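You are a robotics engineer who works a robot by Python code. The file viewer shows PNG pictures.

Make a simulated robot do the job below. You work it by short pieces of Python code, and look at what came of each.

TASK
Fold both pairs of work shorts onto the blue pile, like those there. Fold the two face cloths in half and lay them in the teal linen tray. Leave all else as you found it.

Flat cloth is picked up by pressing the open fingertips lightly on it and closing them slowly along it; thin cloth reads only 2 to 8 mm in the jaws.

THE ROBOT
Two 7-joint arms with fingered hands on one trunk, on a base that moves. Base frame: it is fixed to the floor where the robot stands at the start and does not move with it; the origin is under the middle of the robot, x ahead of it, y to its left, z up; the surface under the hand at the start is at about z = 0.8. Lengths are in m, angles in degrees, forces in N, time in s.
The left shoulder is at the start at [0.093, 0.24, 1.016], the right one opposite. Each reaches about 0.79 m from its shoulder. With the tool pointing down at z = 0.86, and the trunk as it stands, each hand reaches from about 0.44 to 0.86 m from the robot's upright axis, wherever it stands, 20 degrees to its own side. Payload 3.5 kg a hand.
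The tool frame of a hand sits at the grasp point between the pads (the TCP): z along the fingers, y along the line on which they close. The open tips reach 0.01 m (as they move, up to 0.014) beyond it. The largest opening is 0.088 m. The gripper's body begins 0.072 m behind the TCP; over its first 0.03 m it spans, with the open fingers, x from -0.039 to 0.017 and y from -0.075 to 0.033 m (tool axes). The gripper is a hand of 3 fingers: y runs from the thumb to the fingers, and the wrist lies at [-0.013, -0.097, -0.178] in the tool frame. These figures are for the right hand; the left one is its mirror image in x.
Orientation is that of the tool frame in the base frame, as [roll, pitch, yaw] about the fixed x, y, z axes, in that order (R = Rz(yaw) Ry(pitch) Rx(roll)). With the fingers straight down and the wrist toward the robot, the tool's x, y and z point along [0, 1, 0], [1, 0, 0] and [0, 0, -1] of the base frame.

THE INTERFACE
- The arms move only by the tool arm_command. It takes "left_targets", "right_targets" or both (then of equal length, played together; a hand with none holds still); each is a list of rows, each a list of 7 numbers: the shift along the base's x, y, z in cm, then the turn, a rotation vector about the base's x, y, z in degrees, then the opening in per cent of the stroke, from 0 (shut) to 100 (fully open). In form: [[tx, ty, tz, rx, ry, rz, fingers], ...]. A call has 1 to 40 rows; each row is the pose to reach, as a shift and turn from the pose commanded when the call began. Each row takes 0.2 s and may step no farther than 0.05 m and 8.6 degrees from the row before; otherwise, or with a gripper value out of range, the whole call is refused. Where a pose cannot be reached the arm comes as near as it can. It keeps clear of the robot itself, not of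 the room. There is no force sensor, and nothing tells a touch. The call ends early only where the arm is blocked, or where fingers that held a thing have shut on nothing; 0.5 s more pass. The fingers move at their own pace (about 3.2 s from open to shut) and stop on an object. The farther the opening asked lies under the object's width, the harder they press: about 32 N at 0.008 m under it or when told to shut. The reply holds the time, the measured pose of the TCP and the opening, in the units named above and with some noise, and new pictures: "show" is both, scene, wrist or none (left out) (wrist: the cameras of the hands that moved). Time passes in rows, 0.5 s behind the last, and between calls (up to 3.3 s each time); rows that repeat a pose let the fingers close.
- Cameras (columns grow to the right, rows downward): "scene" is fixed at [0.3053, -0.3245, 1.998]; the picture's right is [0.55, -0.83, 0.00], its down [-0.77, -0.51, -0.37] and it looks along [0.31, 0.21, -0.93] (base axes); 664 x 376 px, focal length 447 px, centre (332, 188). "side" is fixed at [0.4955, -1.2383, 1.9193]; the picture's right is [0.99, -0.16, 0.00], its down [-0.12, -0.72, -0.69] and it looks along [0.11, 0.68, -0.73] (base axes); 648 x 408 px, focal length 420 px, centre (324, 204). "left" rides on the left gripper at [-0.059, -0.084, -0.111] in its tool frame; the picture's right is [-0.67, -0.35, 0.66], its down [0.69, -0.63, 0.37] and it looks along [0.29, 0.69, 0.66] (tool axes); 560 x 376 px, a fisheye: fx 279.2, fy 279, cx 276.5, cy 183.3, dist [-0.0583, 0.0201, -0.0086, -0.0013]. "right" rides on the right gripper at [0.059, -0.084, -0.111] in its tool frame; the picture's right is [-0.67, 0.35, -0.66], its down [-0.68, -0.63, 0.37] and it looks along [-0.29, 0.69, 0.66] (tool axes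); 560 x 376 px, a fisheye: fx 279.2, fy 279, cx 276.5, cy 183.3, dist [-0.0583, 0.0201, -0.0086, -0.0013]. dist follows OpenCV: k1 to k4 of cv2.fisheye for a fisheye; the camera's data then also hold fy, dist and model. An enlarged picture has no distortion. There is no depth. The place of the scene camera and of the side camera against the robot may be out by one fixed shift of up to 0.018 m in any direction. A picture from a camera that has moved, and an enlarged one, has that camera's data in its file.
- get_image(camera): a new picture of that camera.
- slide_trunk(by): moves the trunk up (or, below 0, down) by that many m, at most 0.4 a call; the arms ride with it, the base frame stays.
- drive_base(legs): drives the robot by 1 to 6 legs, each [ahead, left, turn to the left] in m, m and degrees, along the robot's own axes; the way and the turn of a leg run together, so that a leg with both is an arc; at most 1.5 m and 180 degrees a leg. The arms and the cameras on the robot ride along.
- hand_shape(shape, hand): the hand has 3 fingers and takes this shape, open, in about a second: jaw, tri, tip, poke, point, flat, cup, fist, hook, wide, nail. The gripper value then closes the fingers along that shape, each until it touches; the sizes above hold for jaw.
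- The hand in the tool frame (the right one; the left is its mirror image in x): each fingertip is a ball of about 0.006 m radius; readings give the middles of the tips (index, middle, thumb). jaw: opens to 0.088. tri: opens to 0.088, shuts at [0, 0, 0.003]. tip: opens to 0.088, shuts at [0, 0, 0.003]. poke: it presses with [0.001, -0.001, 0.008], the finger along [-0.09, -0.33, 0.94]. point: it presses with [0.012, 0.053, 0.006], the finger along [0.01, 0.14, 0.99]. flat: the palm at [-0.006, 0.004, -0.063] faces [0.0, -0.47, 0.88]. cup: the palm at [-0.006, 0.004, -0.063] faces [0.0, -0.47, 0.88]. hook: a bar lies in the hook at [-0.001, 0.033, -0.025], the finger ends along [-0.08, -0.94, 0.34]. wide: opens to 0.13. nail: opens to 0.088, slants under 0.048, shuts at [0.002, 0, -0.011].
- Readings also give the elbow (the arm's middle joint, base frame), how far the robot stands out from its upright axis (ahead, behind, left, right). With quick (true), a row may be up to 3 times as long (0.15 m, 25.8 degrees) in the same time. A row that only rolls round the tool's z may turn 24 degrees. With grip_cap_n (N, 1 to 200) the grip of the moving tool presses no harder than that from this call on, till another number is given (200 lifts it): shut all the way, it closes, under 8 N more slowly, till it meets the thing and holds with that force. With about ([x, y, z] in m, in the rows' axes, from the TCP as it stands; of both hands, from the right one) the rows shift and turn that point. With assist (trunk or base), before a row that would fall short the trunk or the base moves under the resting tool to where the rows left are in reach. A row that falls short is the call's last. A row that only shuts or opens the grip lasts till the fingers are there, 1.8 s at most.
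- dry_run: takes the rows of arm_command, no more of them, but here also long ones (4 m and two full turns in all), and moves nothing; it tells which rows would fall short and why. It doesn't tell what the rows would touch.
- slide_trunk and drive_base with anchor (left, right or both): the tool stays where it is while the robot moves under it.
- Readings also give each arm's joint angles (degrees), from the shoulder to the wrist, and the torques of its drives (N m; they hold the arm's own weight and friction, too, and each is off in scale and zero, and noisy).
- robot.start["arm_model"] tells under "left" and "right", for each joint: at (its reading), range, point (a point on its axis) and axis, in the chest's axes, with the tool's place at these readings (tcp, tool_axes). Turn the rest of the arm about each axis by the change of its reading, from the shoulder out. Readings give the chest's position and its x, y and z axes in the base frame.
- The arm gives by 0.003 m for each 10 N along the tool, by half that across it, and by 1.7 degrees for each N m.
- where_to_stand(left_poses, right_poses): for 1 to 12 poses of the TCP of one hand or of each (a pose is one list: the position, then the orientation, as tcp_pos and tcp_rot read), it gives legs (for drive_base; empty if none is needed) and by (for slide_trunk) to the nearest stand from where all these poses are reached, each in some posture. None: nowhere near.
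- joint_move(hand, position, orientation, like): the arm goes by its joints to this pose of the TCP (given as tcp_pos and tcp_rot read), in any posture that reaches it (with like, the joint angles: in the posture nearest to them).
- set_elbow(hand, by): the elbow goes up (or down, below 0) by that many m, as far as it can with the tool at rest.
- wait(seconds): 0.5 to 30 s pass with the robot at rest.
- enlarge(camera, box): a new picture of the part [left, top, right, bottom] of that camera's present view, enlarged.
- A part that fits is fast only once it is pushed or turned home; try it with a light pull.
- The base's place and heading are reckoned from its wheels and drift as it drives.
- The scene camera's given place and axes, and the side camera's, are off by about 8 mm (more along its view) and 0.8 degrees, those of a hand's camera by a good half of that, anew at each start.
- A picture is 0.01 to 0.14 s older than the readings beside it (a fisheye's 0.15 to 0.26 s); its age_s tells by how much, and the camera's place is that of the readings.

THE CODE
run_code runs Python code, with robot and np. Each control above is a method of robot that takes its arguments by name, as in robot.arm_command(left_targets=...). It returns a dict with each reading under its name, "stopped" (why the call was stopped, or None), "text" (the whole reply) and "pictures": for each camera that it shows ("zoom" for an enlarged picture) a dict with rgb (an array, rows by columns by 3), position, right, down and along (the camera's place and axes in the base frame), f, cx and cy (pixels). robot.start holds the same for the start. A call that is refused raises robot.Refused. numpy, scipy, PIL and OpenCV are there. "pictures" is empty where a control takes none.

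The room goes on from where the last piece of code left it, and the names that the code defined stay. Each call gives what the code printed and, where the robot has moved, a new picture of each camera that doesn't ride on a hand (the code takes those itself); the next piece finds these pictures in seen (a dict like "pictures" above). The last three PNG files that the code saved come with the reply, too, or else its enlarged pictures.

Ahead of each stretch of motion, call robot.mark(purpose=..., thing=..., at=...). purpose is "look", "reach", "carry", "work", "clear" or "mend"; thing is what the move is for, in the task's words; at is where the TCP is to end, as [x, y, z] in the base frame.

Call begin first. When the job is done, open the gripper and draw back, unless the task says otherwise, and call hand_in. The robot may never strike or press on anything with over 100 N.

Request:
begin()

```text
The code runs in /workdir/runs/start0.
clock: 0.0
left_tcp_pos: [0.3621, 0.3797, 1.0574]
left_tcp_rot: [-179.9, 0.1, 90.0]
left_gripper_width: 0.0877
left_shape: jaw
left_fingertips: [[-0.0047, 0.0496, 0.0018], [0.0092, 0.0503, 0.0037], [0.0006, -0.0499, 0.0004]]
left_joint angles: [-21.3, 92.1, 87.7, 126.3, 142.6, -118.6, 77.2]
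left_joint torques: [1.18, 7.23, 3.75, -2.05, -0.17, 0.14, 0.11]
left_elbow: [0.09, 0.539, 1.061]
right_tcp_pos: [0.5365, 0.0199, 1.0377]
right_tcp_rot: [180.0, 0.2, 90.4]
right_gripper_width: 0.0877
right_shape: jaw
right_fingertips: [[0.0053, 0.0491, 0.0015], [-0.0084, 0.0498, 0.0029], [0.0007, -0.05, 0.0015]]
right_joint angles: [138.6, 44.4, -84.5, 97.6, -124.0, 100.6, -127.4]
right_joint torques: [15.8, 2.33, 4.24, -2.7, -0.48, -0.21, 0.01]
right_elbow: [0.369, -0.274, 1.209]
trunk travel left (down, up): [-0.112, 0.343]
robot x, y, heading: [-0.0014, 0.0025, 0.1]
stands out: [0.6, 0.24, 0.61, 0.33]
chest position: [0.0653, 0.0015, 1.0229]
chest axes: [[0.9518, -0.0005, -0.3068], [0.0, 1.0, -0.0015], [0.3068, 0.0014, 0.9518]]
at 0 s; pictures: scene, side
```

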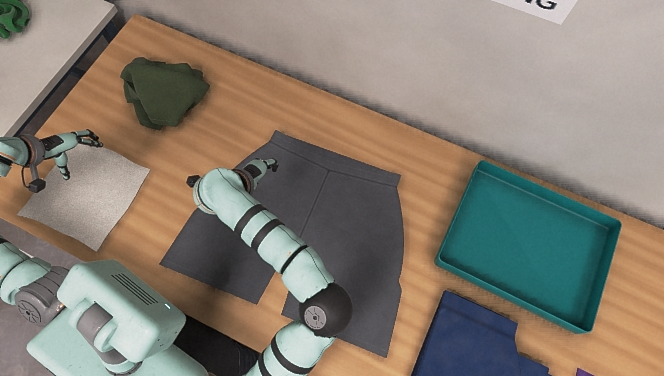

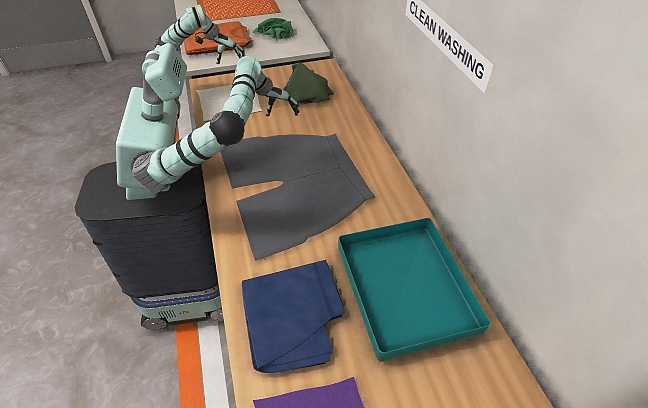

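```python
import numpy as np, cv2
from PIL import Image
print(robot.start.keys())
for k,v in robot.start['pictures'].items():
    print(k,{a:(b if a!='rgb' else b.shape) for a,b in v.items()})
print(robot.start['arm_model'])
def save(p,name,s=1):
    im=Image.fromarray(p['rgb'] if isinstance(p,dict) else p)
    if s!=1: im=im.resize((int(im.width*s),int(im.height*s)),Image.LANCZOS)
    im.save(name)
save(robot.start['pictures']['scene'],'a.png',2)
save(robot.start['pictures']['side'],'b.png',2)
```

```text
dict_keys(['stopped', 'text', 'clock', 'left_tcp_pos', 'left_tcp_rot', 'left_gripper_width', 'left_shape', 'left_fingertips', 'left_joint angles', 'left_joint torques', 'left_elbow', 'right_tcp_pos', 'right_tcp_rot', 'right_gripper_width', 'right_shape', 'right_fingertips', 'right_joint angles', 'right_joint torques', 'right_elbow', 'trunk travel left (down, up)', 'robot x, y, heading', 'stands out', 'chest position', 'chest axes', 'pictures', 'arm_model'])
scene {'position': array([ 0.3053, -0.3245,  1.998 ]), 'right': array([ 0.5504, -0.8349,  0.    ]), 'down': array([-0.7746, -0.5106, -0.3732]), 'along': array([ 0.3116,  0.2054, -0.9277]), 'f': 446.9, 'cx': 332.0, 'cy': 188.0, 'age_s': 0.031, 'rgb': (376, 664, 3)}
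right {'position': array([0.4516, 0.0788, 1.1487]), 'right': array([ 0.3512, -0.6669,  0.6573]), 'down': array([-0.6267, -0.6889, -0.3641]), 'along': array([ 0.6957, -0.2841, -0.6598]), 'f': 279.2, 'cx': 276.5, 'cy': 183.3, 'fy': 279.0, 'dist': array([-0.0583,  0.0201, -0.0086, -0.0013]), 'model': 'fisheye', 'age_s': 0.211, 'rgb': (376, 560, 3)}
left {'position': array([0.2776, 0.3214, 1.1689]), 'right': array([-0.3506, -0.6702, -0.6543]), 'down': array([-0.6288,  0.6861, -0.3657]), 'along': array([ 0.6941,  0.2832, -0.6619]), 'f': 279.2, 'cx': 276.5, 'cy': 183.3, 'fy': 279.0, 'dist': array([-0.0583,  0.0201, -0.0086, -0.0013]), 'model': 'fisheye', 'age_s': 0.209, 'rgb': (376, 560, 3)}
side {'position': array([ 0.4955, -1.2383,  1.9193]), 'right': array([ 0.9867, -0.1626,  0.    ]), 'down': array([-0.1183, -0.7179, -0.686 ]), 'along': array([ 0.1116,  0.6769, -0.7276]), 'f': 420.3, 'cx': 324.0, 'cy': 204.0, 'age_s': 0.028, 'rgb': (408, 648, 3)}
{'left': {'at': [-21.29, 92.06, 87.69, 126.34, 142.57, -118.65, 77.21], 'range': [[-66.0, 170.0], [-23.0, 147.0], [-147.0, 147.0], [2.0, 144.0], [-164.0, 164.0], [-164.0, 164.0], [-172.0, 172.0]], 'point': [[0.036, 0.1715, 0.0006], [0.0287, 0.2385, 0.002], [0.0201, 0.3283, 0.0068], [0.0111, 0.5374, 0.0449], [0.049, 0.5055, 0.127], [0.1202, 0.3889, 0.2653], [0.1652, 0.389, 0.2338]], 'axis': [[0.0015, -0.9549, -0.2969], [0.933, 0.1082, -0.3433], [0.0954, -0.994, -0.0539], [0.9182, 0.1088, -0.3809], [-0.3663, 0.5996, -0.7116], [-0.894, -0.1922, -0.4047], [-0.8189, -0.0015, 0.5739]], 'slides': [False, False, False, False, False, False, False], 'tcp': [0.2672, 0.3765, 0.1261], 'tool_axes': [[-0.0011, 1.0, 0.001], [0.9512, 0.0008, 0.3086], [0.3086, 0.0013, -0.9512]]}, 'right': {'at': [138.61, 44.36, -84.51, 97.58, -124.01, 100.6, -127.37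], 'range': [[-66.0, 170.0], [-23.0, 147.0], [-147.0, 147.0], [2.0, 144.0], [-164.0, 164.0], [-164.0, 164.0], [-172.0, 172.0]], 'point': [[0.0362, -0.1745, 0.0001], [0.0492, -0.2317, 0.0334], [0.1022, -0.2533, 0.1033], [0.2322, -0.276, 0.2702], [0.2634, -0.1887, 0.295], [0.2923, 0.0034, 0.2996], [0.3374, 0.0036, 0.2681]], 'axis': [[-0.0006, -0.9558, 0.2942], [0.7525, -0.1942, -0.6293], [0.5856, -0.2398, 0.7743], [-0.7779, 0.1023, 0.62], [0.1486, 0.9886, 0.0234], [0.0129, 0.5242, -0.8515], [0.8198, 0.0039, -0.5726]], 'slides': [False, False, False, False, False, False, False], 'tcp': [0.4395, 0.0168, 0.1605], 'tool_axes': [[-0.0059, 1.0, -0.0017], [0.9507, 0.0062, 0.3101], [0.3101, 0.0002, -0.9507]]}}
at 0 s; pictures: a.png, b.png
```

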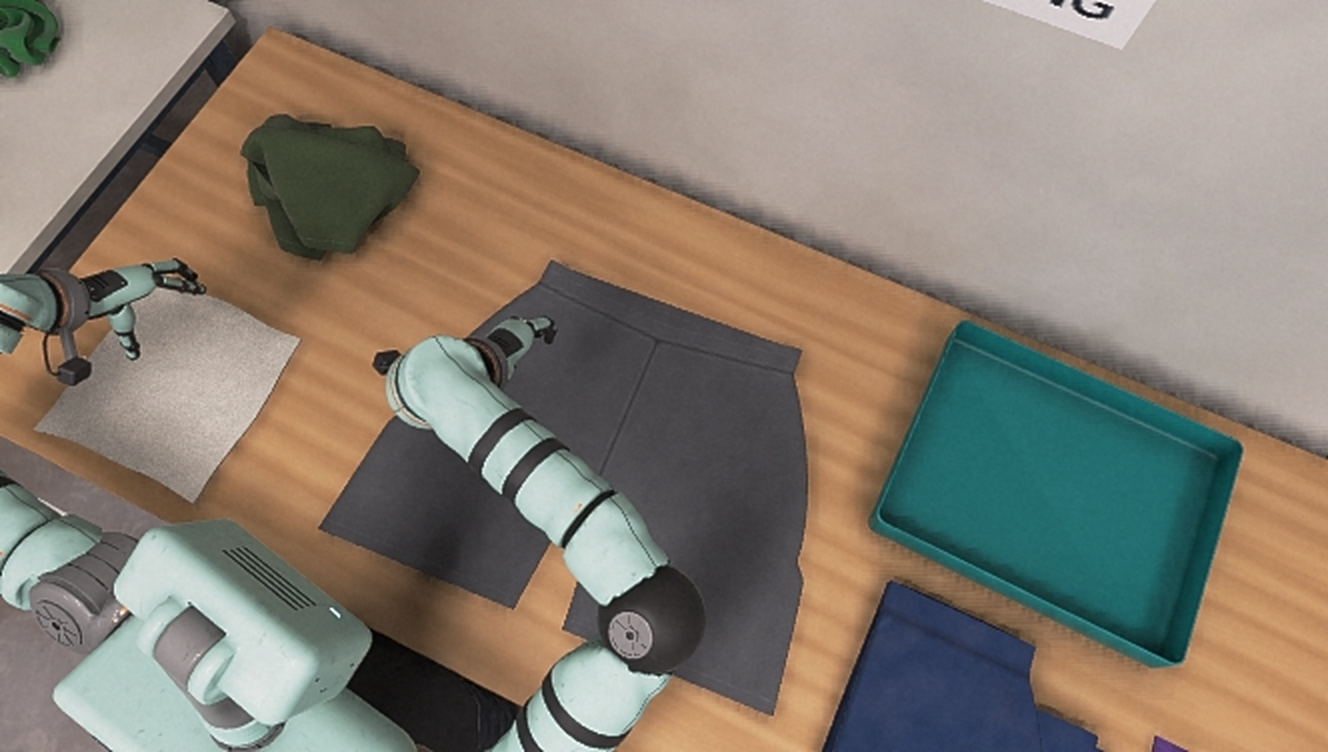

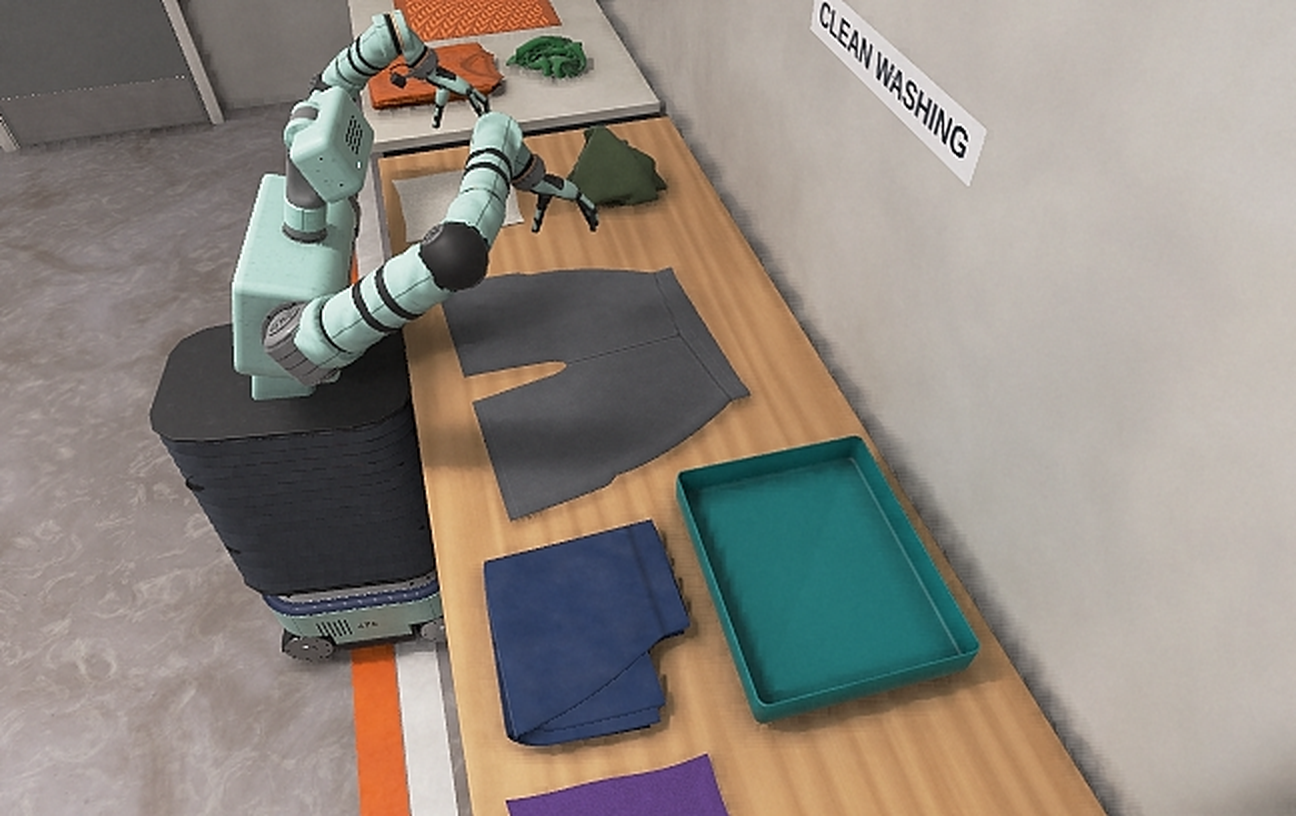

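```python
r=robot.enlarge(camera='side',box=[225,245,365,385]); save(r['pictures']['zoom'],'a.png'); print({a:(b if a!='rgb' else b.shape) for a,b in r['pictures']['zoom'].items()})
zb=r['pictures']['zoom']
r=robot.enlarge(camera='scene',box=[105,40,225,140]); save(r['pictures']['zoom'],'b.png'); zg=r['pictures']['zoom']
r=robot.enlarge(camera='side',box=[265,45,355,120]); save(r['pictures']['zoom'],'c.png'); zg2=r['pictures']['zoom']
print(r['text'])
```

```text
{'position': array([ 0.4955, -1.2383,  1.9193]), 'right': array([ 0.9867, -0.1626,  0.    ]), 'down': array([-0.1183, -0.7179, -0.686 ]), 'along': array([ 0.1116,  0.6769, -0.7276]), 'f': 1224.9, 'cx': 408.5, 'cy': -119.5, 'age_s': 0.028, 'rgb': (408, 648, 3)}
5.44 times; it has an f, cx and cy of its own
at 0 s; pictures: a.png, b.png, c.png
```

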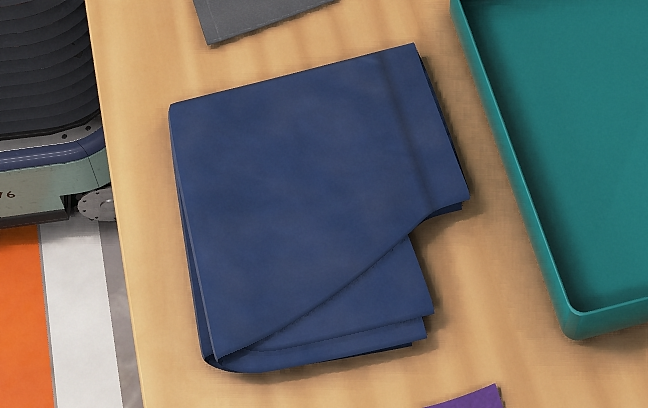

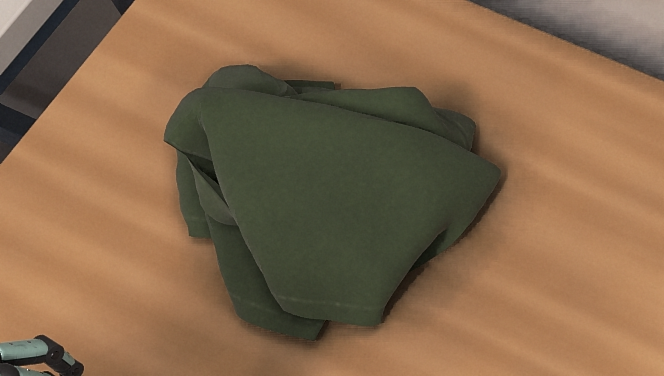

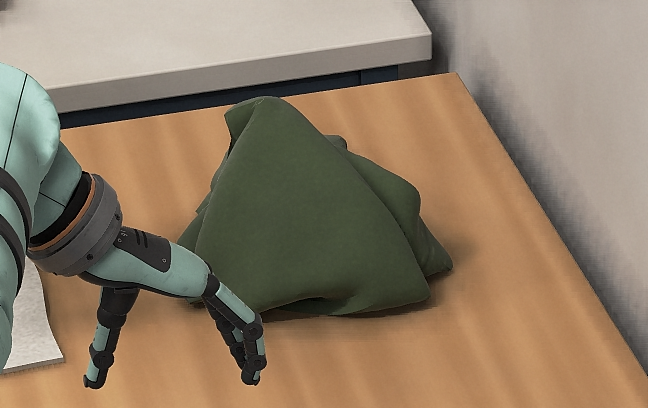

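```python
def ray(p,u,v):
    if p.get('model')=='fisheye':
        K=np.array([[p['f'],0,p['cx']],[0,p['fy'],p['cy']],[0,0,1.]])
        q=cv2.fisheye.undistortPoints(np.array([[[u,v]]],float),K,np.array(p['dist'],float).reshape(4,1))[0,0]
    else: q=[(u-p['cx'])/p['f'],(v-p['cy'])/p['f']]
    d=q[0]*np.array(p['right'])+q[1]*np.array(p['down'])+np.array(p['along'])
    return d/np.linalg.norm(d)
def hit(p,u,v,z=0.8):
    d=ray(p,u,v); o=np.array(p['position']); return o+d*(z-o[2])/d[2]
def proj(p,P):
    P=np.asarray(P,float); d=P-np.array(p['position'])
    x=d@np.array(p['right']); y=d@np.array(p['down']); z=d@np.array(p['along'])
    if p.get('model')=='fisheye':
        r=np.hypot(x,y); th=np.arctan2(r,z); k=p['dist']
        td=th*(1+k[0]*th**2+k[1]*th**4+k[2]*th**6+k[3]*th**8)
        s=td/np.maximum(r,1e-9)
        u=p['f']*x*s+p['cx']; v=p['fy']*y*s+p['cy']
        u=np.where(th<1.45,u,-1e4)
        return np.stack([u,v],-1)
    return np.stack([p['f']*x/z+p['cx'],p['f']*y/z+p['cy']],-1)
def tri(obs):
    A=np.zeros((3,3));b=np.zeros(3)
    for p,u,v in obs:
        d=ray(p,u,v);M=np.eye(3)-np.outer(d,d);A+=M;b+=M@np.array(p['position'])
    X=np.linalg.solve(A,b)
    return X,[np.linalg.norm(np.cross(ray(p,u,v),X-np.array(p['position']))) for p,u,v in obs]
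def top(p,x0=0.15,x1=1.0,y0=-1.0,y1=0.85,z=0.8,s=700,grid=0.1):
    H=int((x1-x0)*s);W=int((y1-y0)*s)
    xs=x1-(np.arange(H))/s; ys=y1-(np.arange(W))/s
    X,Y=np.meshgrid(xs,ys,indexing='ij')
    uv=proj(p,np.stack([X,Y,np.full_like(X,z)],-1)).astype(np.float32)
    im=cv2.remap(p['rgb'],uv[...,0],uv[...,1],cv2.INTER_CUBIC)
    if grid:
        ov=im.copy()
        for x in np.arange(np.ceil(x0/grid)*grid,x1,grid):
            r=int(round((x1-x)*s)); cv2.line(ov,(0,r),(W,r),(255,255,0),1); cv2.putText(im,'%.2f'%x,(2,r-2),0,0.4,(255,255,255),1);cv2.putText(ov,'%.2f'%x,(2,r-2),0,0.4,(255,255,255),1)
        for y in np.arange(np.ceil(y0/grid)*grid,y1,grid):
            c=int(round((y1-y)*s)); cv2.line(ov,(c,0),(c,H),(255,255,0),1); cv2.putText(im,'%.2f'%y,(c+2,12),0,0.4,(255,255,255),1);cv2.putText(ov,'%.2f'%y,(c+2,12),0,0.4,(255,255,255),1)
        im=cv2.addWeighted(im,0.75,ov,0.25,0)
    return im
S0=robot.start['pictures']
save(top(S0['scene']),'a.png'); save(top(S0['side']),'b.png')
save(np.hstack([S0['left']['rgb'],S0['right']['rgb']]),'c.png',1.3)
pairs={'tablecorner':((135,15),(332.5,58.5)),'waistL':((276.5,130.5),(335.5,134)),'waistR':((401,175.5),(375,197)),'hemRo':((386.5,357),(255.5,260)),'hemRi':((282,314),(236.5,201.5)),'hemLi':((257,304),(232.5,188.5)),'wc':((149.5,170),(261.5,111.5))}
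for k,(a,b) in pairs.items():
    print(k,tri([(S0['scene'],*a),(S0['side'],*b)]),hit(S0['scene'],*a),hit(S0['side'],*b))
```

```text
tablecorner (array([0.88110021, 0.86389669, 0.79668868]), [np.float64(0.009233668076838035), np.float64(0.00923366807683775)]) [0.86945195 0.85493862 0.8       ] [0.8894612 0.8676061 0.8      ]
waistL (array([0.7731333 , 0.18096107, 0.81664046]), [np.float64(0.006902066947930885), np.float64(0.006902066947930747)]) [0.77229325 0.18589759 0.8       ] [0.78438203 0.20705027 0.8       ]
waistR (array([ 0.85129095, -0.20626001,  0.81196619]), [np.float64(0.0047712993934567495), np.float64(0.004771299393456283)]) [ 0.85155508 -0.20594134  0.8       ] [ 0.86011879 -0.19253156  0.8       ]
hemRo (array([ 0.40409773, -0.42249533,  0.81859155]), [np.float64(0.00418553045264594), np.float64(0.00418553045264581)]) [ 0.40146767 -0.4248229   0.8       ] [ 0.40670333 -0.40771154  0.8       ]
hemRi (array([ 0.34734129, -0.14558696,  0.81216096]), [np.float64(0.005833066084167409), np.float64(0.005833066084167535)]) [ 0.34198242 -0.14490171  0.8       ] [ 0.35145361 -0.13214751  0.8       ]
hemLi (array([ 0.33312884, -0.07695081,  0.81368052]), [np.float64(0.006948168156742936), np.float64(0.006948168156742892)]) [ 0.32654635 -0.07546762  0.8       ] [ 0.33796718 -0.06087254  0.8       ]
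wc (array([0.46904545, 0.4207859 , 0.80262944]), [np.float64(0.009241868757642232), np.float64(0.009241868757642241)]) [0.46023386 0.41964918 0.8       ] [0.47785521 0.42927204 0.8       ]
at 0 s; pictures: a.png, b.png, c.png
```

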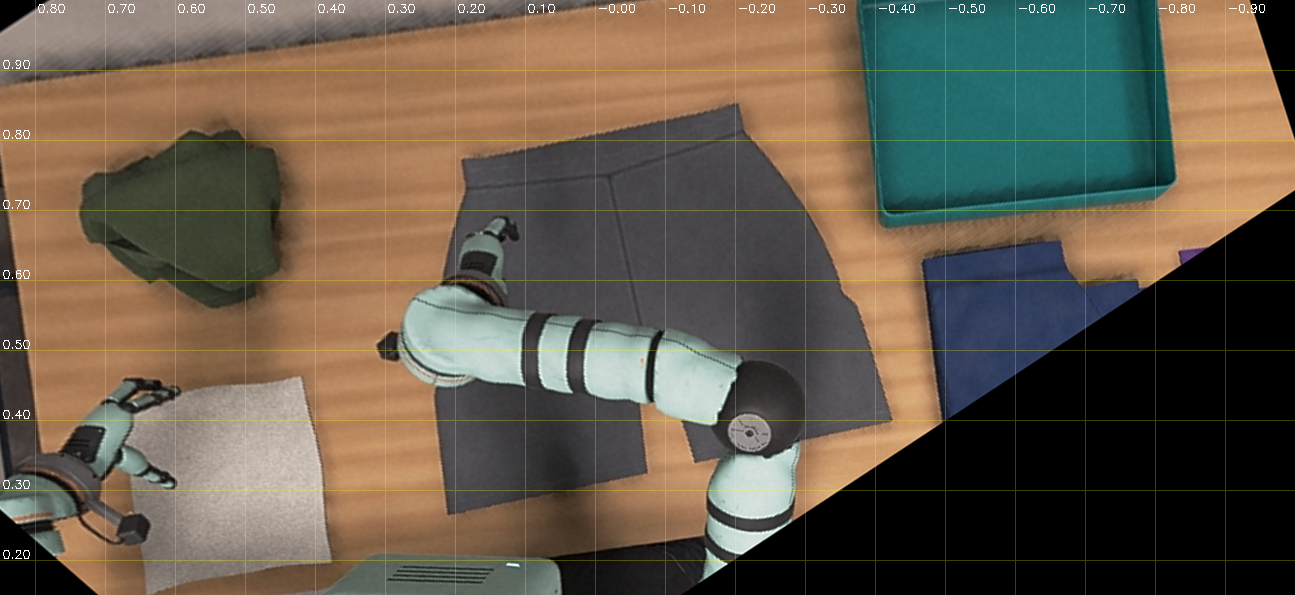

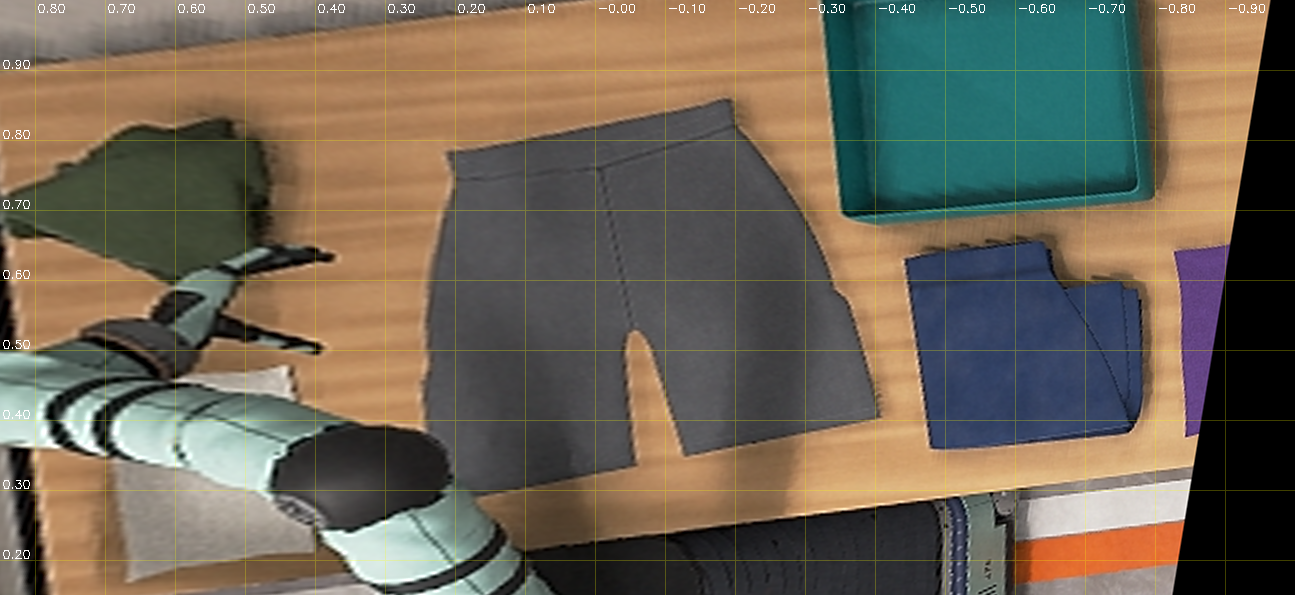

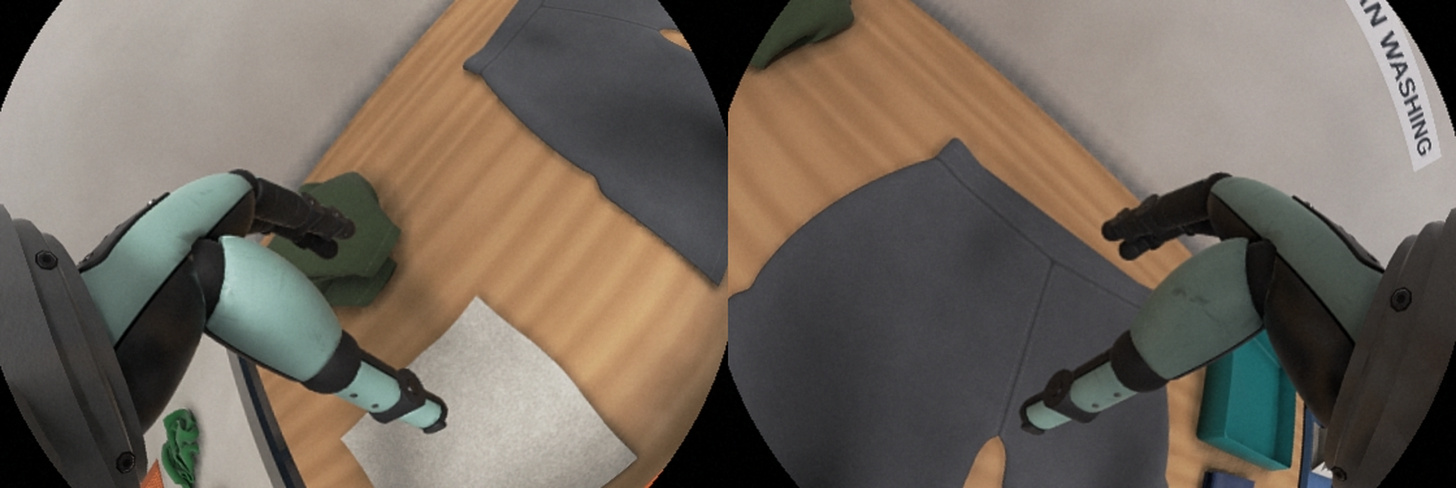

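```python
import time
from scipy.spatial.transform import Rotation as Rot
def Rm(rpy): return Rot.from_euler('xyz',rpy,degrees=True).as_matrix()
def tips(r,h):
    return np.array(r[h+'_tcp_pos'])+np.array(r[h+'_fingertips'])@Rm(r[h+'_tcp_rot']).T
def zoom(cam,box):
    return robot.enlarge(camera=cam,box=[int(round(b)) for b in box])['pictures']['zoom']
def zoom_at(cam,P,half=30,pics=None):
    p=(pics or S0)[cam]; u,v=proj(p,P); H,W=p['rgb'].shape[:2]
    hw=half*W/H
    u=np.clip(u,hw,W-hw); v=np.clip(v,half,H-half)
    return zoom(cam,[u-hw,v-half,u+hw,v+half])
def markp(p,pts,col=(255,0,0),im=None,r=4):
    im=p['rgb'].copy() if im is None else im
    for P in pts:
        u,v=proj(p,P); cv2.circle(im,(int(round(u)),int(round(v))),r,col,1)
    return im
st=robot.start
tl=tips(st,'left');tr=tips(st,'right')
Z={}
Z['sl']=zoom_at('scene',tl.mean(0),34);Z['sr']=zoom_at('scene',tr.mean(0),34)
Z['dl']=zoom_at('side',tl.mean(0),34);Z['dr']=zoom_at('side',tr.mean(0),34)
save(np.hstack([markp(Z['sl'],tl),markp(Z['sr'],tr)]),'a.png')
save(np.hstack([markp(Z['dl'],tl),markp(Z['dr'],tr)]),'b.png')
save(np.hstack([markp(S0['left'],tl),markp(S0['right'],tr)]),'c.png',1.3)
for k,t in (('sl',tl),('sr',tr),('dl',tl),('dr',tr)): print(k,proj(Z[k],t).round(1).tolist(),Z[k]['f'])
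```

```text
sl [[396.2, 136.3], [375.6, 121.1], [214.8, 308.7]] 2471.0
sr [[367.1, 118.0], [394.7, 134.0], [235.5, 307.8]] 2471.0
dl [[373.5, 207.0], [374.4, 199.4], [224.2, 213.0]] 2521.9
dr [[375.0, 192.0], [379.0, 207.1], [209.4, 213.1]] 2521.9
at 0 s; pictures: a.png, b.png, c.png
```

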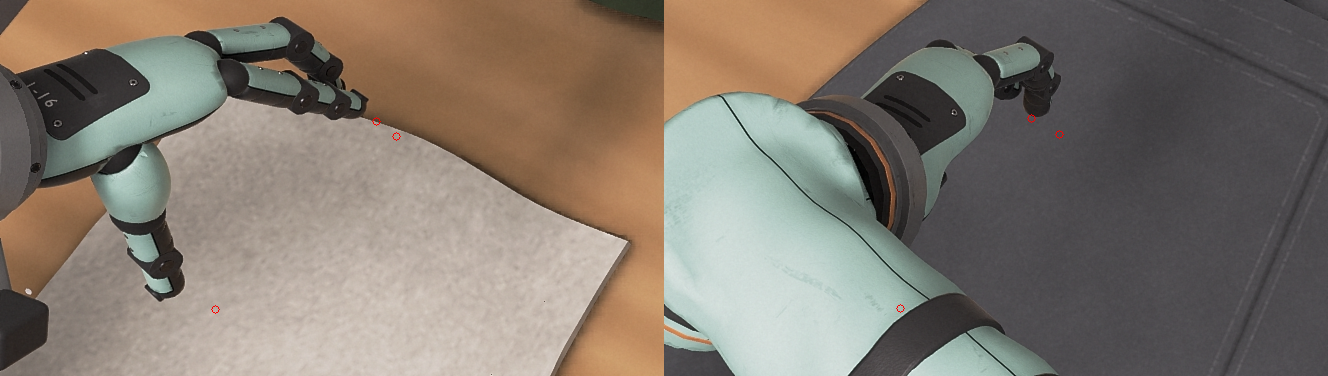

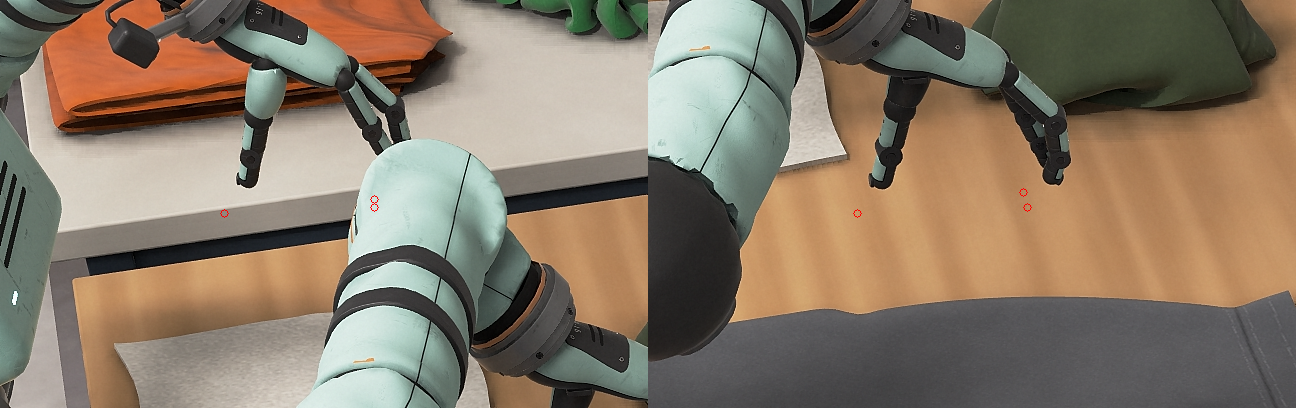

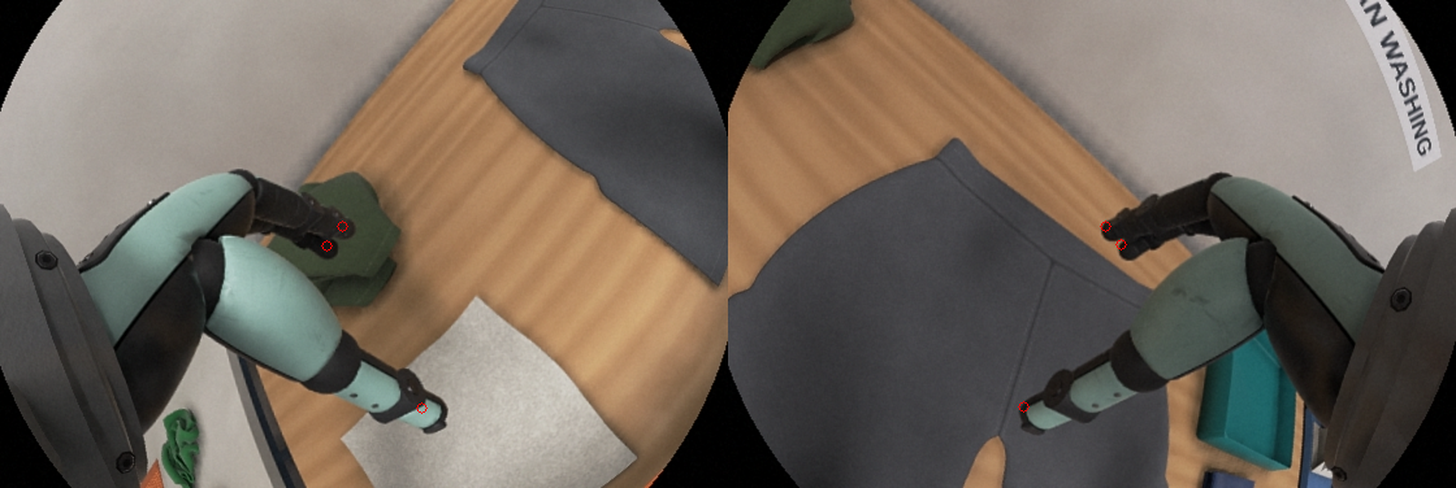

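```python
PT={'wL':(0.778,0.19,0.803),'wR':(0.855,-0.203,0.803),'hRo':(0.403,-0.42,0.803),'hLi':(0.33,-0.07,0.803),'hLo':(0.268,0.212,0.803),'seam':(0.753,-0.015,0.803),'crotch':(0.528,-0.05,0.803),'wfr':(0.468,0.422,0.803),'wnr':(0.2,0.385,0.803),'wnl':(0.16,0.655,0.803),'tc':(0.88,0.862,0.8),'pur':(0.645,-0.832,0.803),'blu':(0.632,-0.46,0.82)}
def patch(cam,P,half=14,n=200,pics=None):
    # returns a virtual pinhole picture centred near P
    p=(pics or S0)[cam]; u,v=proj(p,P); H,W=p['rgb'].shape[:2]
    if not(0<u<W and 0<v<H): return None
    z=zoom_at(cam,P,34,pics)
    u,v=proj(z,P); x0=int(round(u))-n//2; y0=int(round(v))-n//2
    big=np.pad(z['rgb'],((n,n),(n,n),(0,0)))
    if not(-n<x0<z['rgb'].shape[1] and -n<y0<z['rgb'].shape[0]): return None
    q=dict(z); q['rgb']=big[y0+n:y0+2*n,x0+n:x0+2*n].copy(); q['cx']=z['cx']-x0; q['cy']=z['cy']-y0
    return q
PA={}
for cam in ('scene','side','left','right'):
    for k,P in PT.items():
        q=patch(cam,P)
        if q is not None: PA[cam,k]=q
def mont(keys,cols=6,n=200):
    rows=(len(keys)+cols-1)//cols; M=np.zeros((rows*n,cols*n,3),np.uint8)
    for i,k in enumerate(keys):
        im=PA[k]['rgb'].copy(); cv2.putText(im,str(k[0])+' '+k[1],(3,12),0,0.45,(255,255,0),1)
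        M[i//cols*n:(i//cols+1)*n,i%cols*n:(i%cols+1)*n]=im
    M[::n]=255;M[:,::n]=255
    return M
ka=[k for k in PA if k[0]=='scene'];kb=[k for k in PA if k[0]=='side'];kc=[k for k in PA if k[0] in('left','right')]
save(mont(ka),'a.png');save(mont(kb),'b.png');save(mont(kc),'c.png')
print(ka,kb,kc)
```

```text
[('scene', 'wL'), ('scene', 'wR'), ('scene', 'hRo'), ('scene', 'hLi'), ('scene', 'hLo'), ('scene', 'seam'), ('scene', 'crotch'), ('scene', 'wfr'), ('scene', 'wnr'), ('scene', 'wnl'), ('scene', 'tc'), ('scene', 'pur'), ('scene', 'blu')] [('side', 'wL'), ('side', 'wR'), ('side', 'hRo'), ('side', 'hLi'), ('side', 'hLo'), ('side', 'seam'), ('side', 'crotch'), ('side', 'wfr'), ('side', 'wnr'), ('side', 'wnl'), ('side', 'tc'), ('side', 'pur'), ('side', 'blu')] [('left', 'wL'), ('left', 'hLo'), ('left', 'seam'), ('left', 'crotch'), ('left', 'wfr'), ('left', 'wnr'), ('left', 'tc'), ('right', 'wL'), ('right', 'wR'), ('right', 'seam'), ('right', 'crotch'), ('right', 'blu')]
at 0 s; pictures: a.png, b.png, c.png
```

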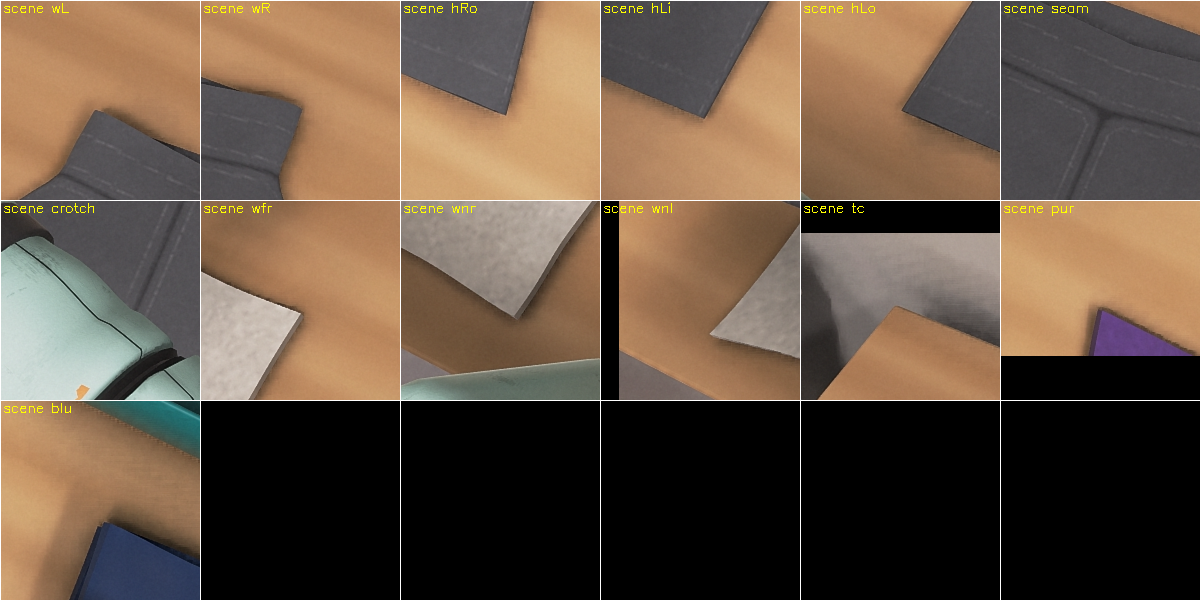

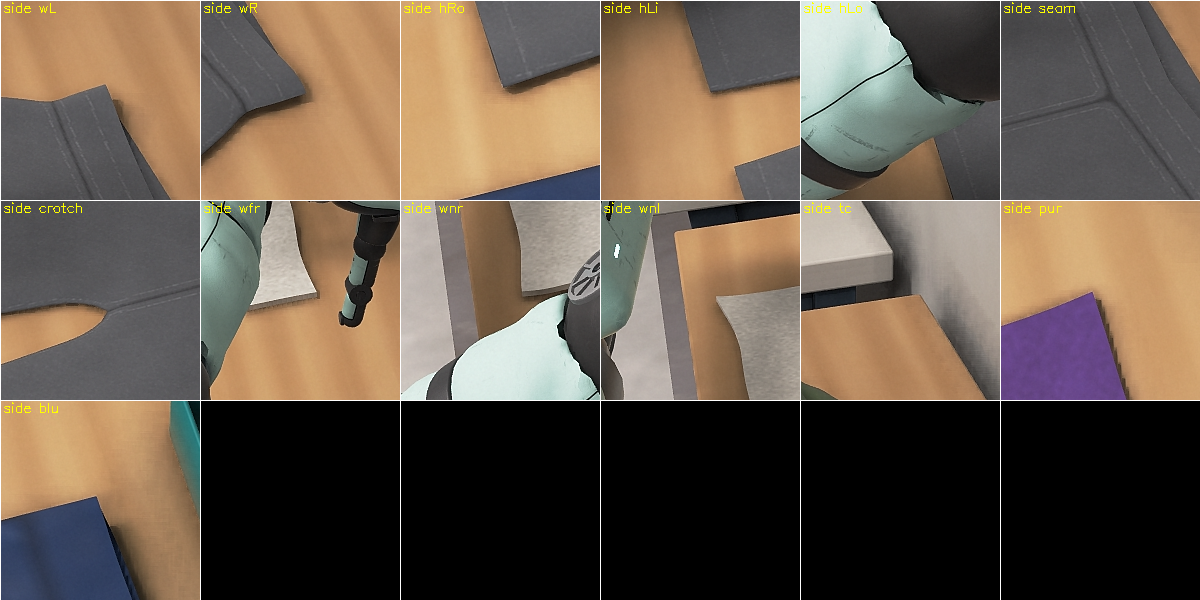

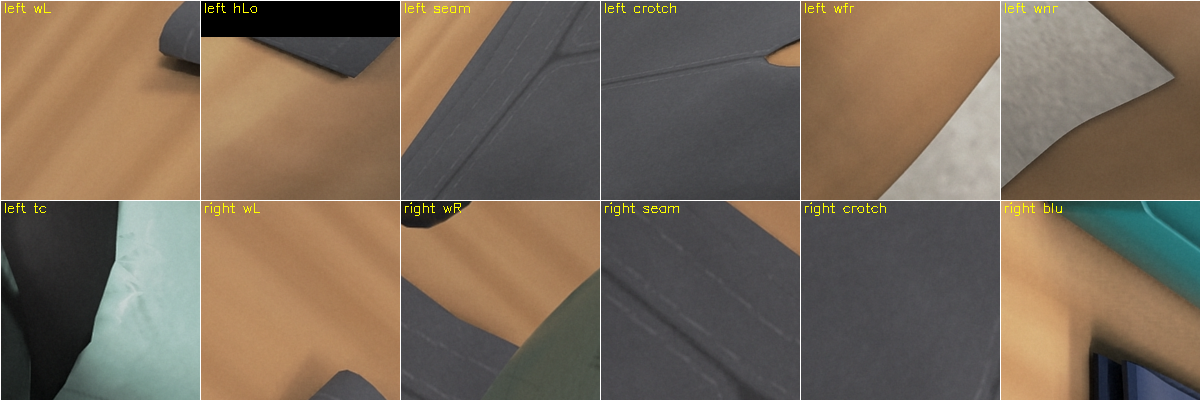

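```python
from scipy.optimize import least_squares
OBS=[]
def ob(cam,k,u,v,pic=None,sig=1.0):
    pic=pic or PA[cam,k]; OBS.append((cam,k,ray(pic,u,v),np.array(pic['position']),sig))
for k,(u,v) in dict(wL=(97,110),wR=(302,108),hRo=(506,114),hLi=(704,117),hLo=(902,110),seam=(1102,117),wfr=(300,313),wnr=(514,316),wnl=(710,334),tc=(896,307),pur=(1100,309),blu=(105,522)).items(): ob('scene',k,u%200,v%200)
for k,(u,v) in dict(wL=(106,85),wR=(304,94),hRo=(503,85),hLi=(711,90),seam=(1108,98),crotch=(107,313),wfr=(317,292),wnr=(522,290),wnl=(717,297),tc=(920,294),pur=(1093,292),blu=(97,496)).items(): ob('side',k,u%200,v%200)
for k,(u,v) in dict(hLo=(354,77),seam=(555,58),crotch=(765,59),wnr=(1175,77)).items(): ob('left',k,u%200,v%200,sig=2)
ob('left','wfr',478/1.3,296/1.3,S0['left'],3); ob('left','wL',464/1.3,67/1.3,S0['left'],5)
ob('right','wL',145,170,sig=4); ob('right','seam',325/1.3,263/1.3,S0['right'],3); ob('right','crotch',269/1.3,436/1.3,S0['right'],3)
KN={'lt':tl[2],'li':tl[0],'rt':tr[2],'rm':tr[1],'ri':tr[0]}
ob('scene','lt',166,285,Z['sl'],6); ob('scene','li',353,106,Z['sl'],6); ob('scene','rm',373,103,Z['sr'],8)
ob('side','lt',246,178,Z['dl'],5); ob('side','rt',880-648,178,Z['dr'],5); ob('side','rm',1053-648,174,Z['dr'],5)
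cams=['scene','side','left','right']; names=list(PT)
flat=['hRo','hLi','hLo','seam','crotch','wfr','wnr','wnl','pur']
def unpack(x):
    C={c:(x[6*i:6*i+3],x[6*i+3:6*i+6]) for i,c in enumerate(cams)}
    sh=x[24:27]; zt=x[27]; P={k:x[28+3*i:31+3*i] for i,k in enumerate(names)}; P.update(KN); return C,sh,zt,P
def res(x):
    C,sh,zt,P=unpack(x); r=[]
    for c,k,d,o,s in OBS:
        t,w=C[c]; o2=o+t+(sh if c in('scene','side') else 0); d2=Rot.from_rotvec(w).apply(d)
        e=P[k]-o2; e/=np.linalg.norm(e); r+=list(np.cross(e,d2)/(0.0008*s))
    for c in cams:
        f=1 if c in('scene','side') else 0.55
        r+=list(C[c][0]/(0.006*f))+list(C[c][1]/(np.radians(0.6)*f))
    r+=list(sh/0.008)
    for k in flat: r.append((P[k][2]-zt-0.005)/0.002)
    r.append((P['tc'][2]-zt)/0.001)
    r.append((zt-0.8)/0.03)
    return np.array(r)
x0=np.concatenate([np.zeros(27),[0.8]]+[np.array(PT[k]) for k in names])
so=least_squares(res,x0); C,sh,zt,P=unpack(so.x)
np.set_printoptions(precision=4,suppress=True,linewidth=150)
cov=np.linalg.inv(so.jac.T@so.jac)
print(so.cost,sh,zt,np.sqrt(cov[27,27]))
for c in cams: print(c,C[c][0],np.degrees(C[c][1]))
for k in names: print(k,P[k])
rr=res(so.x)
for i,o in enumerate(OBS): print(o[0],o[1],round(np.linalg.norm(rr[3*i:3*i+3]),1),end='; ')
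```

```text
9.36324655612983 [-0.     -0.0034 -0.0077] 0.8004052390443762 0.003234696629382539
scene [ 0.0003  0.     -0.0062] [-0.5285  0.0515 -0.1161]
side [-0.0003 -0.0019  0.0019] [-0.4225 -0.0655  0.7937]
left [0.0009 0.0015 0.0017] [ 0.0609 -0.0753 -0.3463]
right [0.0009 0.0013 0.001 ] [ 0.0606 -0.0771  0.12  ]
wL [0.7598 0.1596 0.8153]
wR [ 0.8409 -0.2235  0.808 ]
hRo [ 0.3967 -0.4381  0.8073]
hLi [ 0.3244 -0.0945  0.8049]
hLo [0.2659 0.1835 0.8063]
seam [ 0.7386 -0.0419  0.8057]
crotch [ 0.5154 -0.0891  0.8024]
wfr [0.4598 0.387  0.8056]
wnr [0.2001 0.3464 0.806 ]
wnl [0.1544 0.6031 0.8051]
tc [0.8642 0.8199 0.8005]
pur [ 0.6366 -0.8436  0.8051]
blu [ 0.6189 -0.4795  0.8237]
scene wL 0.3; scene wR 0.7; scene hRo 0.6; scene hLi 0.1; scene hLo 0.3; scene seam 0.6; scene wfr 0.6; scene wnr 0.3; scene wnl 0.2; scene tc 0.2; scene pur 0.2; scene blu 0.3; side wL 0.3; side wR 0.8; side hRo 0.8; side hLi 0.3; side seam 0.3; side crotch 0.6; side wfr 0.2; side wnr 0.5; side wnl 0.3; side tc 0.5; side pur 0.1; side blu 0.4; left hLo 0.2; left seam 0.8; left crotch 0.5; left wnr 0.0; left wfr 0.4; left wL 0.4; right wL 0.1; right seam 0.4; right crotch 0.2; scene lt 0.7; scene li 0.4; scene rm 0.5; side lt 0.6; side rt 0.2; side rm 0.2;
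at 0 s; pictures: none, as the robot has not moved
```

```python
CAL={c:(C[c][0]+sh,Rot.from_rotvec(C[c][1]).as_matrix()) for c in('scene','side')}
def fix(p,cam):
    if cam not in CAL or p.get('fixed'): return p
    q=dict(p); t,R=CAL[cam]; q['position']=np.array(p['position'])+t
    for k in('right','down','along'): q[k]=R@np.array(p[k])
    q['fixed']=True; return q
def img(cam): return fix(robot.get_image(camera=cam)['pictures'][cam],cam)
def zoomf(cam,box): return fix(zoom(cam,box),cam)
F0={c:fix(S0[c],c) for c in S0}
def hires(cam,x0,x1,y0,y1,z=0.805,zs=None):
    p=F0[cam]; zs=zs or [z]
    uv=proj(p,np.array([[x,y,zz] for x in(x0,x1) for y in(y0,y1) for zz in zs]))
    H,W=p['rgb'].shape[:2]
    b=[max(0,uv[:,0].min()),max(0,uv[:,1].min()),min(W,uv[:,0].max()),min(H,uv[:,1].max())]
    return zoomf(cam,b)
for nm,pts,cam in (('far',[(135,15),(400,123),(660,229)],'scene'),('near',[(5,223),(70,252),(255,351)],'scene'),('nearS',[(192,77.5),(209.5,220),(236,406)],'side'),('farS',[(333,59),(440,225),(552,406)],'side')):
    print(nm,[hit(F0[cam],*p) for p in pts])
save(top(F0['side'],x0=0.05,x1=1.15,y0=-1.1,y1=0.9,z=0.805,s=650),'a.png')
save(top(hires('side',0.3,0.72,-0.85,-0.42),0.3,0.72,-0.85,-0.42,z=0.822,s=1800,grid=0.05),'b.png')
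save(zoomf('side',[240,320,345,385]),'c.png',1.6)
```

```text
far [array([0.8592, 0.8149, 0.8   ]), array([ 0.9922, -0.1337,  0.8   ]), array([ 1.0997, -0.9017,  0.8   ])]
near [array([0.1199, 0.6152, 0.8   ]), array([0.1596, 0.4076, 0.8   ]), array([ 0.2317, -0.1575,  0.8   ])]
nearS [array([0.1261, 0.7332, 0.8   ]), array([ 0.2452, -0.2372,  0.8   ]), array([ 0.3317, -0.8697,  0.8   ])]
farS [array([0.8563, 0.8148, 0.8   ]), array([ 1.0341, -0.3775,  0.8   ]), array([ 1.1136, -0.9869,  0.8   ])]
at 0 s; pictures: a.png, b.png, c.png
```

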